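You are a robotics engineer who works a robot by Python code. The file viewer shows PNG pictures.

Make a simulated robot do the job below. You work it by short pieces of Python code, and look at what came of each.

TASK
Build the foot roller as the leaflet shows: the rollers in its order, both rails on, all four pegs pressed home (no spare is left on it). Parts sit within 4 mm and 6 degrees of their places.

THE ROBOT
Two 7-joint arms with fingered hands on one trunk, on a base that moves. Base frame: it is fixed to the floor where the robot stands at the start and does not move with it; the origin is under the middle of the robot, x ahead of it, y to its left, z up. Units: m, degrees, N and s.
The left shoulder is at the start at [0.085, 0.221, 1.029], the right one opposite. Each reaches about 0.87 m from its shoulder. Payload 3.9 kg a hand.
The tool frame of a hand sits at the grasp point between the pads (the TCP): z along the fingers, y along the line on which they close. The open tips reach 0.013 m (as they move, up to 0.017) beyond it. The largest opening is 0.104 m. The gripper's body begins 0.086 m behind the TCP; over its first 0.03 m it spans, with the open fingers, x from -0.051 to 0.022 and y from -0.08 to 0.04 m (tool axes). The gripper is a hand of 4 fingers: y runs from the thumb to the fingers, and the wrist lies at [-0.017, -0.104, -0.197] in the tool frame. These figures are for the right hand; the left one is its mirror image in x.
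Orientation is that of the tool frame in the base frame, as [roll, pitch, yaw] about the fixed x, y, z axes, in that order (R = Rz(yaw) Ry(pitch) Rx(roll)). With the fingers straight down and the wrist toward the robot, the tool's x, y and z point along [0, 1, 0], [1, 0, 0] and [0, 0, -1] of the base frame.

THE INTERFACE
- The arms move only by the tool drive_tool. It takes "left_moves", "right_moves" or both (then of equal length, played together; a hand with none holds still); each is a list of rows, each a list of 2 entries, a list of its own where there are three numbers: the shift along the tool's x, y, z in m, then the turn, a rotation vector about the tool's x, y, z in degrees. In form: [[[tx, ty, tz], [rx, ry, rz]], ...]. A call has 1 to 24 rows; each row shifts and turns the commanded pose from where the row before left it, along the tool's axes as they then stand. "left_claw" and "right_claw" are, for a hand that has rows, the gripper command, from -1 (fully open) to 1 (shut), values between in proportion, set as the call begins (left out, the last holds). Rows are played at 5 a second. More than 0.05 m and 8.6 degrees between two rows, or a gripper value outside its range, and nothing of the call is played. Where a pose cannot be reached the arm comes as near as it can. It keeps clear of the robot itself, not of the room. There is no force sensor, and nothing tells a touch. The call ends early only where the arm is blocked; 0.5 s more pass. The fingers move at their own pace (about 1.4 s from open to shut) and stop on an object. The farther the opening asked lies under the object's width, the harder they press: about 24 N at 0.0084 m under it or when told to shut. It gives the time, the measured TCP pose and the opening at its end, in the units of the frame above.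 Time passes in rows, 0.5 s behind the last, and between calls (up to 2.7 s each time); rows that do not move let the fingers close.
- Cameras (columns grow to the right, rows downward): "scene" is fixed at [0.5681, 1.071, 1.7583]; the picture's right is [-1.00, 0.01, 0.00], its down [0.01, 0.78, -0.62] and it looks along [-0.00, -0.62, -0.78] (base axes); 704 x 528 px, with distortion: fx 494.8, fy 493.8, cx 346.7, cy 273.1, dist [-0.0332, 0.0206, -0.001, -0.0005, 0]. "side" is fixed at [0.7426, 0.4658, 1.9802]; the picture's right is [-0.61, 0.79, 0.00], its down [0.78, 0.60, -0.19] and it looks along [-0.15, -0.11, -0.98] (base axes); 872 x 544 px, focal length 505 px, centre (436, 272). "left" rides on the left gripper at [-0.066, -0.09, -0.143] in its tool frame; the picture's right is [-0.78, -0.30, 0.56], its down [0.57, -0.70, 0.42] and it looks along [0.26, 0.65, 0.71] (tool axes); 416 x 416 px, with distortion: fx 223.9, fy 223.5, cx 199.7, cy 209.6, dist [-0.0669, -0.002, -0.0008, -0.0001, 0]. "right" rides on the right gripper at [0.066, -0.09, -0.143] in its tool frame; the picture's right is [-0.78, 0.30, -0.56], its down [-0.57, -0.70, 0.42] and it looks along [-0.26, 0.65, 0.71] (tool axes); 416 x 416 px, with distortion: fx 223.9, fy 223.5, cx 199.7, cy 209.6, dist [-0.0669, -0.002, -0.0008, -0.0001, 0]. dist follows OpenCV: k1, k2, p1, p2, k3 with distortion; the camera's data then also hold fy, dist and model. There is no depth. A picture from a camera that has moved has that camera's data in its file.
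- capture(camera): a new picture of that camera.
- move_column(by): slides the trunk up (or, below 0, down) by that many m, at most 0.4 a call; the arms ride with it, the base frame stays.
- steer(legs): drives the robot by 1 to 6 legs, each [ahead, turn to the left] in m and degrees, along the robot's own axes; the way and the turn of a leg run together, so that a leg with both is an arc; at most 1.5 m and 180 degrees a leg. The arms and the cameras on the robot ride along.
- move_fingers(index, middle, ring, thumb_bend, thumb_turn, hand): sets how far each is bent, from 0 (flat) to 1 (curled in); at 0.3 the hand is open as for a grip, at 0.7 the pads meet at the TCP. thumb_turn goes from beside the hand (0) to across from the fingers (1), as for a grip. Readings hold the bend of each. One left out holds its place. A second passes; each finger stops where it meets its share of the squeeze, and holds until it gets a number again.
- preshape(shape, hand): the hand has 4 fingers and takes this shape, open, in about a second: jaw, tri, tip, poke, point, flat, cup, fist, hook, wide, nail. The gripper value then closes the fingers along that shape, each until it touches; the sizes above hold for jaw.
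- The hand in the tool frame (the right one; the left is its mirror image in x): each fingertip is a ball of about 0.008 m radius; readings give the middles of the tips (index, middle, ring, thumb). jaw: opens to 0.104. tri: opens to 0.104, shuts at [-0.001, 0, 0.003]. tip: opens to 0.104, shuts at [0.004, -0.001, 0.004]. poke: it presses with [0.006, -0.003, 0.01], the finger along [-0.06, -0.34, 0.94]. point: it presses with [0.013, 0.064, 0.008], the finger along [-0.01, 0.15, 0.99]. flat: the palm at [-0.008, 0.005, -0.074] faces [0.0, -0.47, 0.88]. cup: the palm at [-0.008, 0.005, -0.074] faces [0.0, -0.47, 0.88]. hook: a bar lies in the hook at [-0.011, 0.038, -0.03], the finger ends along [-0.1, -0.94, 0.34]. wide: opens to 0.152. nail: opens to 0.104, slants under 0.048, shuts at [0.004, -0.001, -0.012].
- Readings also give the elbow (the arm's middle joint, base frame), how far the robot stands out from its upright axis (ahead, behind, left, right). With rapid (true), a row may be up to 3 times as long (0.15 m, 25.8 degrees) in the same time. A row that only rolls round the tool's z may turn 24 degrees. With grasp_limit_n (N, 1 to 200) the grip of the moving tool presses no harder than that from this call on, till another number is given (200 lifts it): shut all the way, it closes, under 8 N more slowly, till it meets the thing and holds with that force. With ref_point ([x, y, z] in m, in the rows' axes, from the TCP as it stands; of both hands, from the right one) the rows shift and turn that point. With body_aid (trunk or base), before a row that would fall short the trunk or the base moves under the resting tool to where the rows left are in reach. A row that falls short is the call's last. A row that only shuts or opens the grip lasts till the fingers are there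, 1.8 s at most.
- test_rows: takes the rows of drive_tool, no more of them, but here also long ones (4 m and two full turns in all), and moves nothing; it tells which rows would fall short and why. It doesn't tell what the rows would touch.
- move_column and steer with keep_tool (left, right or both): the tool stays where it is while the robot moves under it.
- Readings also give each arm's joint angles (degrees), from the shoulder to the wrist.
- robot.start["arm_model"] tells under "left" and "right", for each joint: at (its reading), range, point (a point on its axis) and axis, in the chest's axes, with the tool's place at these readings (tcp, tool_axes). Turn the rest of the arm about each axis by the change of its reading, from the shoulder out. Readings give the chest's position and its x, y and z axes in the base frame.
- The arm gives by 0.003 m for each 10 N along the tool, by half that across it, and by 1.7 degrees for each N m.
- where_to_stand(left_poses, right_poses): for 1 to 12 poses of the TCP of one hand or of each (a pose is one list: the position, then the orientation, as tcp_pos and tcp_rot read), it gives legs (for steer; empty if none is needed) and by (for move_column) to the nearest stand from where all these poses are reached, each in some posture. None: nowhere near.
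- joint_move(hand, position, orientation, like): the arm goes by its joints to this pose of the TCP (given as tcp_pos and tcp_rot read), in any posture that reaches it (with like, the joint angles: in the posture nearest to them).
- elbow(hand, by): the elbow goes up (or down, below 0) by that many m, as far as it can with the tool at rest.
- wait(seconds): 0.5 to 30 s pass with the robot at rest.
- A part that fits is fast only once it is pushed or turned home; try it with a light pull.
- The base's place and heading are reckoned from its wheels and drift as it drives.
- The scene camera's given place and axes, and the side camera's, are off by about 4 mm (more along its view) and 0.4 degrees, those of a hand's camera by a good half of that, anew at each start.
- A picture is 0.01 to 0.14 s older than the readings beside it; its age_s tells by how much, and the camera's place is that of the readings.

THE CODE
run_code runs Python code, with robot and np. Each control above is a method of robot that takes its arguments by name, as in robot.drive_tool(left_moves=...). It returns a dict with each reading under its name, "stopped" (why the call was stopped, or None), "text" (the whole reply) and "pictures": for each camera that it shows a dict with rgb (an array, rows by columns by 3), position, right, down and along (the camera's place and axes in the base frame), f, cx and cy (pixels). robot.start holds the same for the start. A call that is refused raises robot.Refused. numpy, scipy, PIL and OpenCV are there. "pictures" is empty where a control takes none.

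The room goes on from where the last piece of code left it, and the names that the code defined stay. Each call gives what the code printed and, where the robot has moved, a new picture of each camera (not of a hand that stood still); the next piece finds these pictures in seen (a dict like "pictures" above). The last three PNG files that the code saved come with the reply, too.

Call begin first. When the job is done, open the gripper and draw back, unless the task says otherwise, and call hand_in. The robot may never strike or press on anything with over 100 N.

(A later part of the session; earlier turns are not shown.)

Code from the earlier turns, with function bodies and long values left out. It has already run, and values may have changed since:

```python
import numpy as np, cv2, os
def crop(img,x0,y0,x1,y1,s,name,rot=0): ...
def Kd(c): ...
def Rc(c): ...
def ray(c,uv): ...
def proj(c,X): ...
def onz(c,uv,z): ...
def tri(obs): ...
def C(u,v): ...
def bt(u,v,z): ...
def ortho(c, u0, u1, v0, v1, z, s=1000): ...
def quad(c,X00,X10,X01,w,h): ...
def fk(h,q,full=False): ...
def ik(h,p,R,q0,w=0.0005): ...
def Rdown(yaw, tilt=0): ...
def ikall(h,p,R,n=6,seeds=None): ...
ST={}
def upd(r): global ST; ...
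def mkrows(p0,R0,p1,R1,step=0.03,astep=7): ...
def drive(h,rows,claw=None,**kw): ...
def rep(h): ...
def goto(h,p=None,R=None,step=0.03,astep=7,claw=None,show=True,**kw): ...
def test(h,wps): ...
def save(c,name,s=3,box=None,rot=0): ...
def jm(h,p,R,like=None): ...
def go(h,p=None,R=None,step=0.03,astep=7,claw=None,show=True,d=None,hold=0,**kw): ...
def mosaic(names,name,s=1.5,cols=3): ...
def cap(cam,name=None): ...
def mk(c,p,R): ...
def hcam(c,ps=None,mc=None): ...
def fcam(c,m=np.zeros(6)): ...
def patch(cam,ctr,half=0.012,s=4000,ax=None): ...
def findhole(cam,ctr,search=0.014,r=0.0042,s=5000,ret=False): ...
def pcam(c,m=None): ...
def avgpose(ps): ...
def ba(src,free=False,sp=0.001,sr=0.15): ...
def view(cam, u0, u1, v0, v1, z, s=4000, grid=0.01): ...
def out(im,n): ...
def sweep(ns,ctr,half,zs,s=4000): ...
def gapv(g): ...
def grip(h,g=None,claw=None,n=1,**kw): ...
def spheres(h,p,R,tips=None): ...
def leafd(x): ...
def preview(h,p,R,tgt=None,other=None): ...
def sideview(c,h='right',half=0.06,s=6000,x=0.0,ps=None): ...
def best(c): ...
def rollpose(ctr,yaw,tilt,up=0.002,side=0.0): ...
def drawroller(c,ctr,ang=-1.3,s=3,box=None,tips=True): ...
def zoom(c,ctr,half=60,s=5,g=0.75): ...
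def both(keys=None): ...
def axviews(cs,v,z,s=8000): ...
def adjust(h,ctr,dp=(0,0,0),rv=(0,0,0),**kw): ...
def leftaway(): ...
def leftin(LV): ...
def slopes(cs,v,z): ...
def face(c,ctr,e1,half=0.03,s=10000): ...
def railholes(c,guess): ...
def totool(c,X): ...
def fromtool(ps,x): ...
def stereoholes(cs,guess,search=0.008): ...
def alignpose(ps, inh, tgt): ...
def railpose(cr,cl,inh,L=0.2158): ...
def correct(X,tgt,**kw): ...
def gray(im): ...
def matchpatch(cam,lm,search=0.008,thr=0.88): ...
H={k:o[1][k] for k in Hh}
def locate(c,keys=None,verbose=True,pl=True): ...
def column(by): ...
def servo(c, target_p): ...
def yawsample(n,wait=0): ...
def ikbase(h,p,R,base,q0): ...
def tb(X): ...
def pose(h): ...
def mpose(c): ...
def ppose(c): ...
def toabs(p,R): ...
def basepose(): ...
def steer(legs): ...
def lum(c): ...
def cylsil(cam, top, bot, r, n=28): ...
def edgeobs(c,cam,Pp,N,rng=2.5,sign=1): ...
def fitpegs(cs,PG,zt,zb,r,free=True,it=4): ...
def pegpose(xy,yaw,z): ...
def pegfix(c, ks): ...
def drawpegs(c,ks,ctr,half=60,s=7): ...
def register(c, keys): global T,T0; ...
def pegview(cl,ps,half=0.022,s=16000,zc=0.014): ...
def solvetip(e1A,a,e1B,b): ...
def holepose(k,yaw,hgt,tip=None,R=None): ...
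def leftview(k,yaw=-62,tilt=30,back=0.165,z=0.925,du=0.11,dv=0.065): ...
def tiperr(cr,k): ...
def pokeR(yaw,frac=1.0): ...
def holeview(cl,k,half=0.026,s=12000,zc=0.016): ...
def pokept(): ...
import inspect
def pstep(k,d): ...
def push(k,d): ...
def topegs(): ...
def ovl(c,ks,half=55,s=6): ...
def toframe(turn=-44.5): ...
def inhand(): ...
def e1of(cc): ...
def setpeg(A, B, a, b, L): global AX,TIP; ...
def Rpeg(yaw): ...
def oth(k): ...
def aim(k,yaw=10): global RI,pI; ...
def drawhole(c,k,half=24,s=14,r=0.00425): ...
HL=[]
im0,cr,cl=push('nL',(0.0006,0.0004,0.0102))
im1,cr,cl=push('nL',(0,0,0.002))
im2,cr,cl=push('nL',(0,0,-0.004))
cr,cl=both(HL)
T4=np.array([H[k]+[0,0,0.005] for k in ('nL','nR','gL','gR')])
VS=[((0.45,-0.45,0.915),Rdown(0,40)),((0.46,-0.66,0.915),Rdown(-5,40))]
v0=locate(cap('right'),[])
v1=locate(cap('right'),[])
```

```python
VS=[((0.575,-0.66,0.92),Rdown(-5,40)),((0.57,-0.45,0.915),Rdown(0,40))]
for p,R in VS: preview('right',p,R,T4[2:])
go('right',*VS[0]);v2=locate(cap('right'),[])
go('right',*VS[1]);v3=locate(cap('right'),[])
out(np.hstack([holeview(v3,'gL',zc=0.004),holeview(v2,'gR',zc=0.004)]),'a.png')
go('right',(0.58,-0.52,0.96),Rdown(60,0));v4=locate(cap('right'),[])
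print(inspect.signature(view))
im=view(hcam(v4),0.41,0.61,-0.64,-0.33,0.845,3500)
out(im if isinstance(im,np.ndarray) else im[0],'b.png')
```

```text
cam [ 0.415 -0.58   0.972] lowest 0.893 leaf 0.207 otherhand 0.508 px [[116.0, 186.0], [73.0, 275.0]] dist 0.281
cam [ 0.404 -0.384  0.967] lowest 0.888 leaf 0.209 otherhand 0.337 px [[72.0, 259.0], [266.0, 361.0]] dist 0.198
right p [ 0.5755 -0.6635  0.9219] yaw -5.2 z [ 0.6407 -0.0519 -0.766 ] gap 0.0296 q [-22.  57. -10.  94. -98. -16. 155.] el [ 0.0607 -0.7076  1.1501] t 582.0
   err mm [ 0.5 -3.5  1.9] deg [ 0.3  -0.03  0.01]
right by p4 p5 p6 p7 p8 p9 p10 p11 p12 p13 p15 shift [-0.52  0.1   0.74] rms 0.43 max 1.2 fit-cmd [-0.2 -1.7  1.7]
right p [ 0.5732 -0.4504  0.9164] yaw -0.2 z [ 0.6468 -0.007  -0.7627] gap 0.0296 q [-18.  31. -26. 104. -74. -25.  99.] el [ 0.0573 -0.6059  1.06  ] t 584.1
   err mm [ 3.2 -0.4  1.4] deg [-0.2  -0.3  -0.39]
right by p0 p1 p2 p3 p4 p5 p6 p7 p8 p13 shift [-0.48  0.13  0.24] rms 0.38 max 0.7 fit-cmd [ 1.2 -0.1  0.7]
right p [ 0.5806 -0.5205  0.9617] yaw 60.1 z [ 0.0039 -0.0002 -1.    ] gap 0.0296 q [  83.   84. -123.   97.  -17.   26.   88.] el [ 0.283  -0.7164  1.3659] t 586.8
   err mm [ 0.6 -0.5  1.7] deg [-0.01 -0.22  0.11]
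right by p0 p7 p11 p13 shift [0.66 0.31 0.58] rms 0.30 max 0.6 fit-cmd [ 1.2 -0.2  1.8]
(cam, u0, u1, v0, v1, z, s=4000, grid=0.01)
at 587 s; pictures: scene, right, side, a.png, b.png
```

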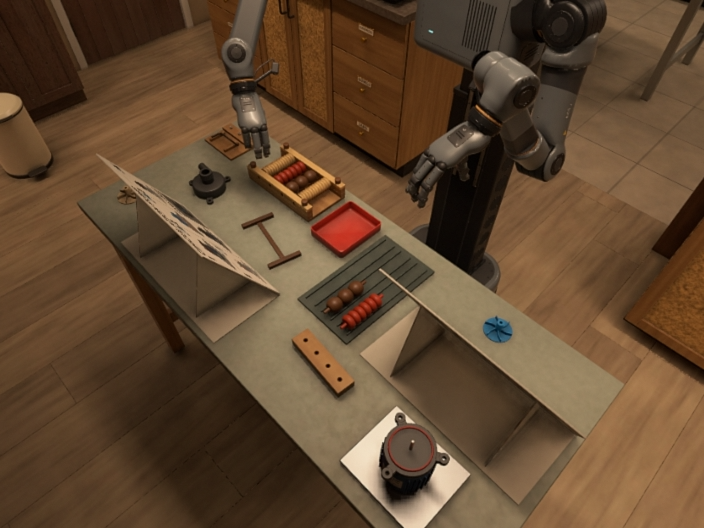

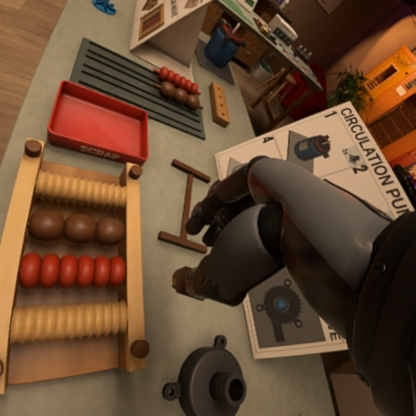

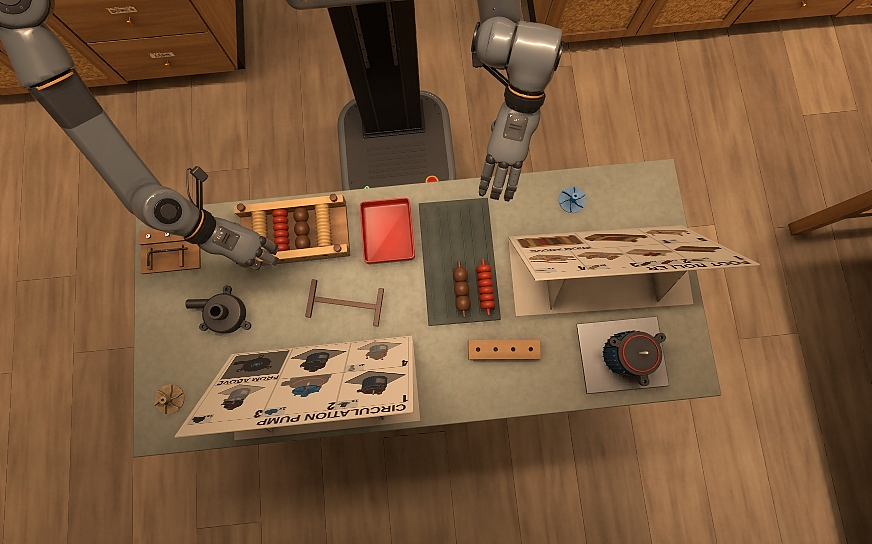

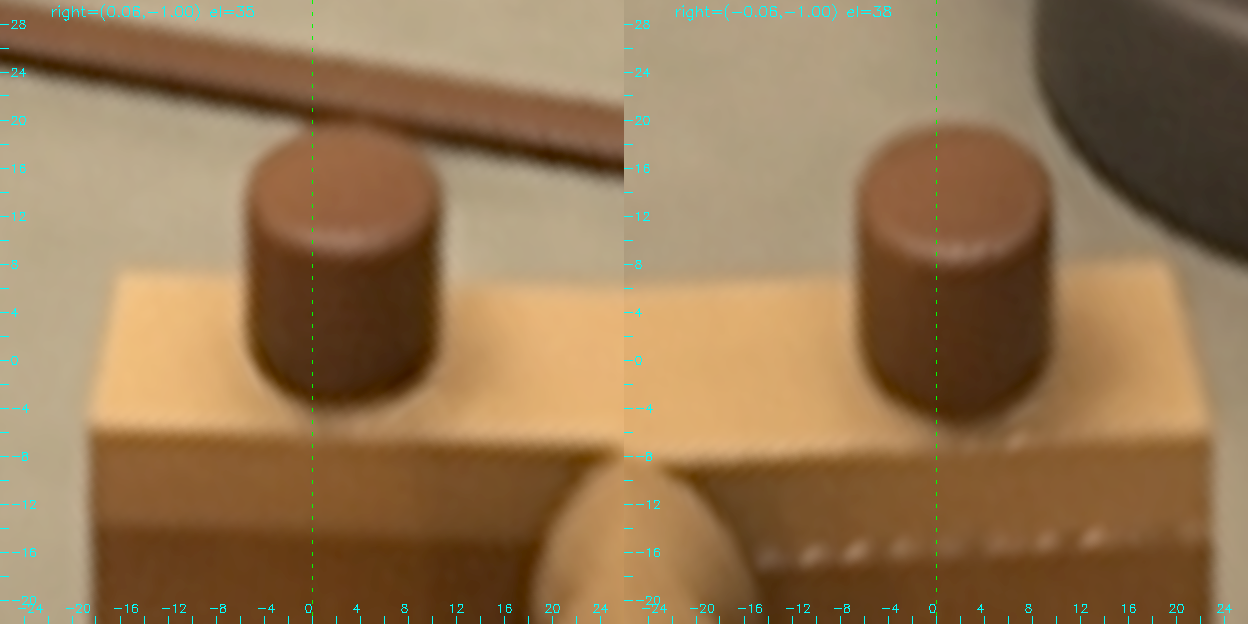

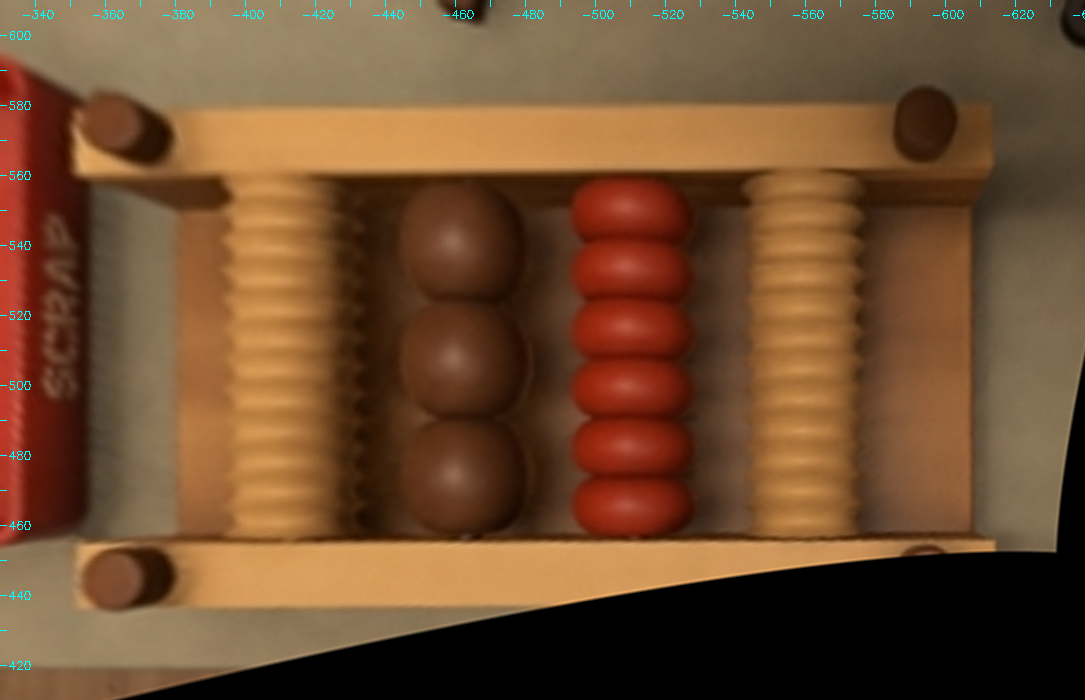

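```python
go('right',(0.52,-0.60,1.06),Rdown(35))
upd(robot.preshape(shape='jaw',hand='right'))
grip('right',claw=-1,n=2)
go('right',(0.44,-0.68,1.10),Rdown(25))
s0=robot.start['pictures']['side']['rgb'];s1=robot.capture(camera='side')['pictures']['side']['rgb']
f=lambda im:cv2.resize(im[150:465,125:770],None,fx=1.8,fy=1.8,interpolation=cv2.INTER_CUBIC)
out(np.vstack([f(s0),f(s1)]),'a.png')
print(ST['left_finger_gap'],ST['right_finger_gap'])
```

```text
right p [ 0.5188 -0.6032  1.0608] yaw 34.8 z [ 0.0043  0.003  -1.    ] gap 0.0296 q [  99.  115. -127.  112.  -51.   30.  130.] el [ 0.134  -0.7449  1.3942] t 588.2
   err mm [-1.2 -3.2  0.8] deg [ 0.17 -0.25 -0.19]
gap 0.0958 tips [[11.9, 58.6, 2.6], [-11.3, 60.4, 4.3], [-34.3, 60.4, 0.7], [0.0, -59.9, 1.4]] bend [0.3, 0.3, 0.3, 0.36, 0.98]
right p [ 0.4415 -0.6799  1.1008] yaw 25.0 z [ 0.0031 -0.0024 -1.    ] gap 0.0958 q [  91.  138. -116.  117.  -54.   40.  129.] el [ 0.0215 -0.7181  1.3916] t 591.9
   err mm [1.5 0.1 0.8] deg [-0.14 -0.18  0.01]
0.104 0.0958
at 593 s; pictures: scene, right, side, a.png
```

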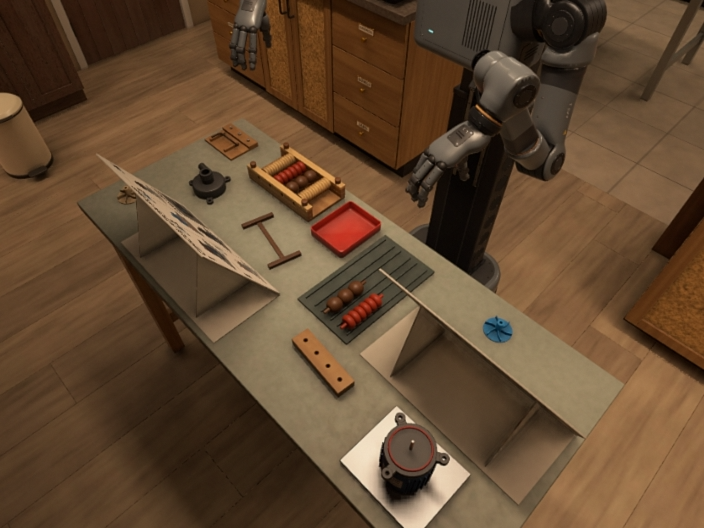

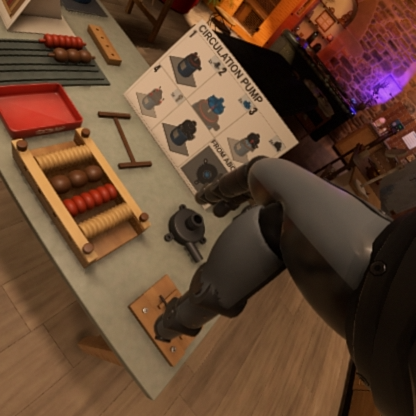

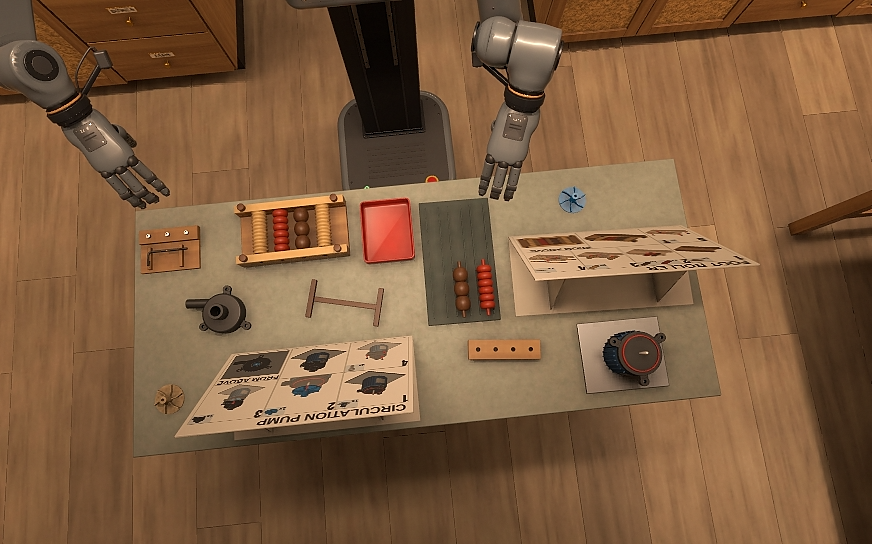

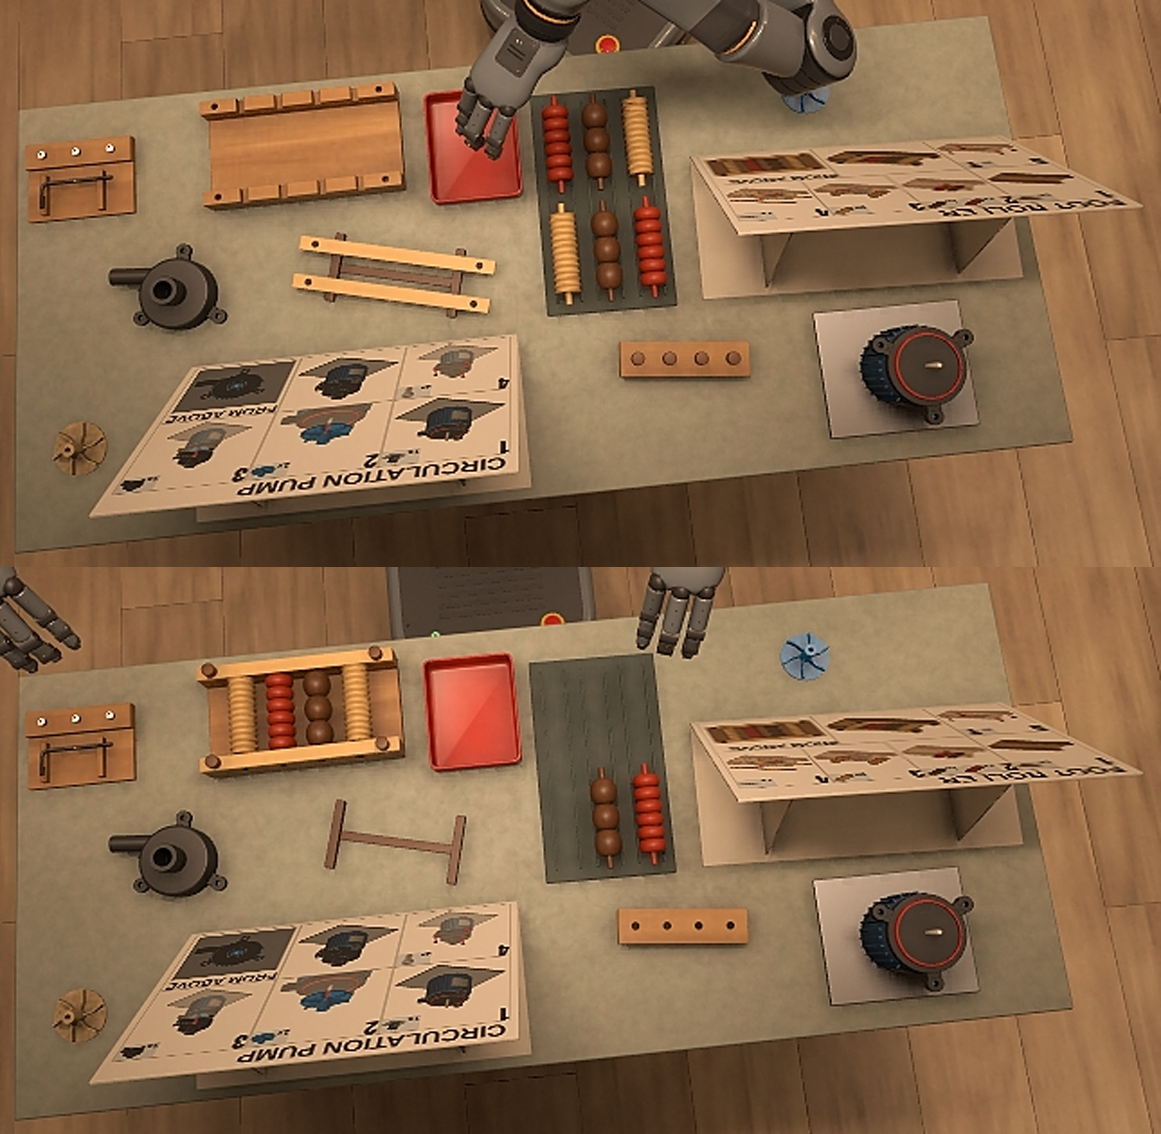

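Request:
hand_in()

```text
Handed in.
```

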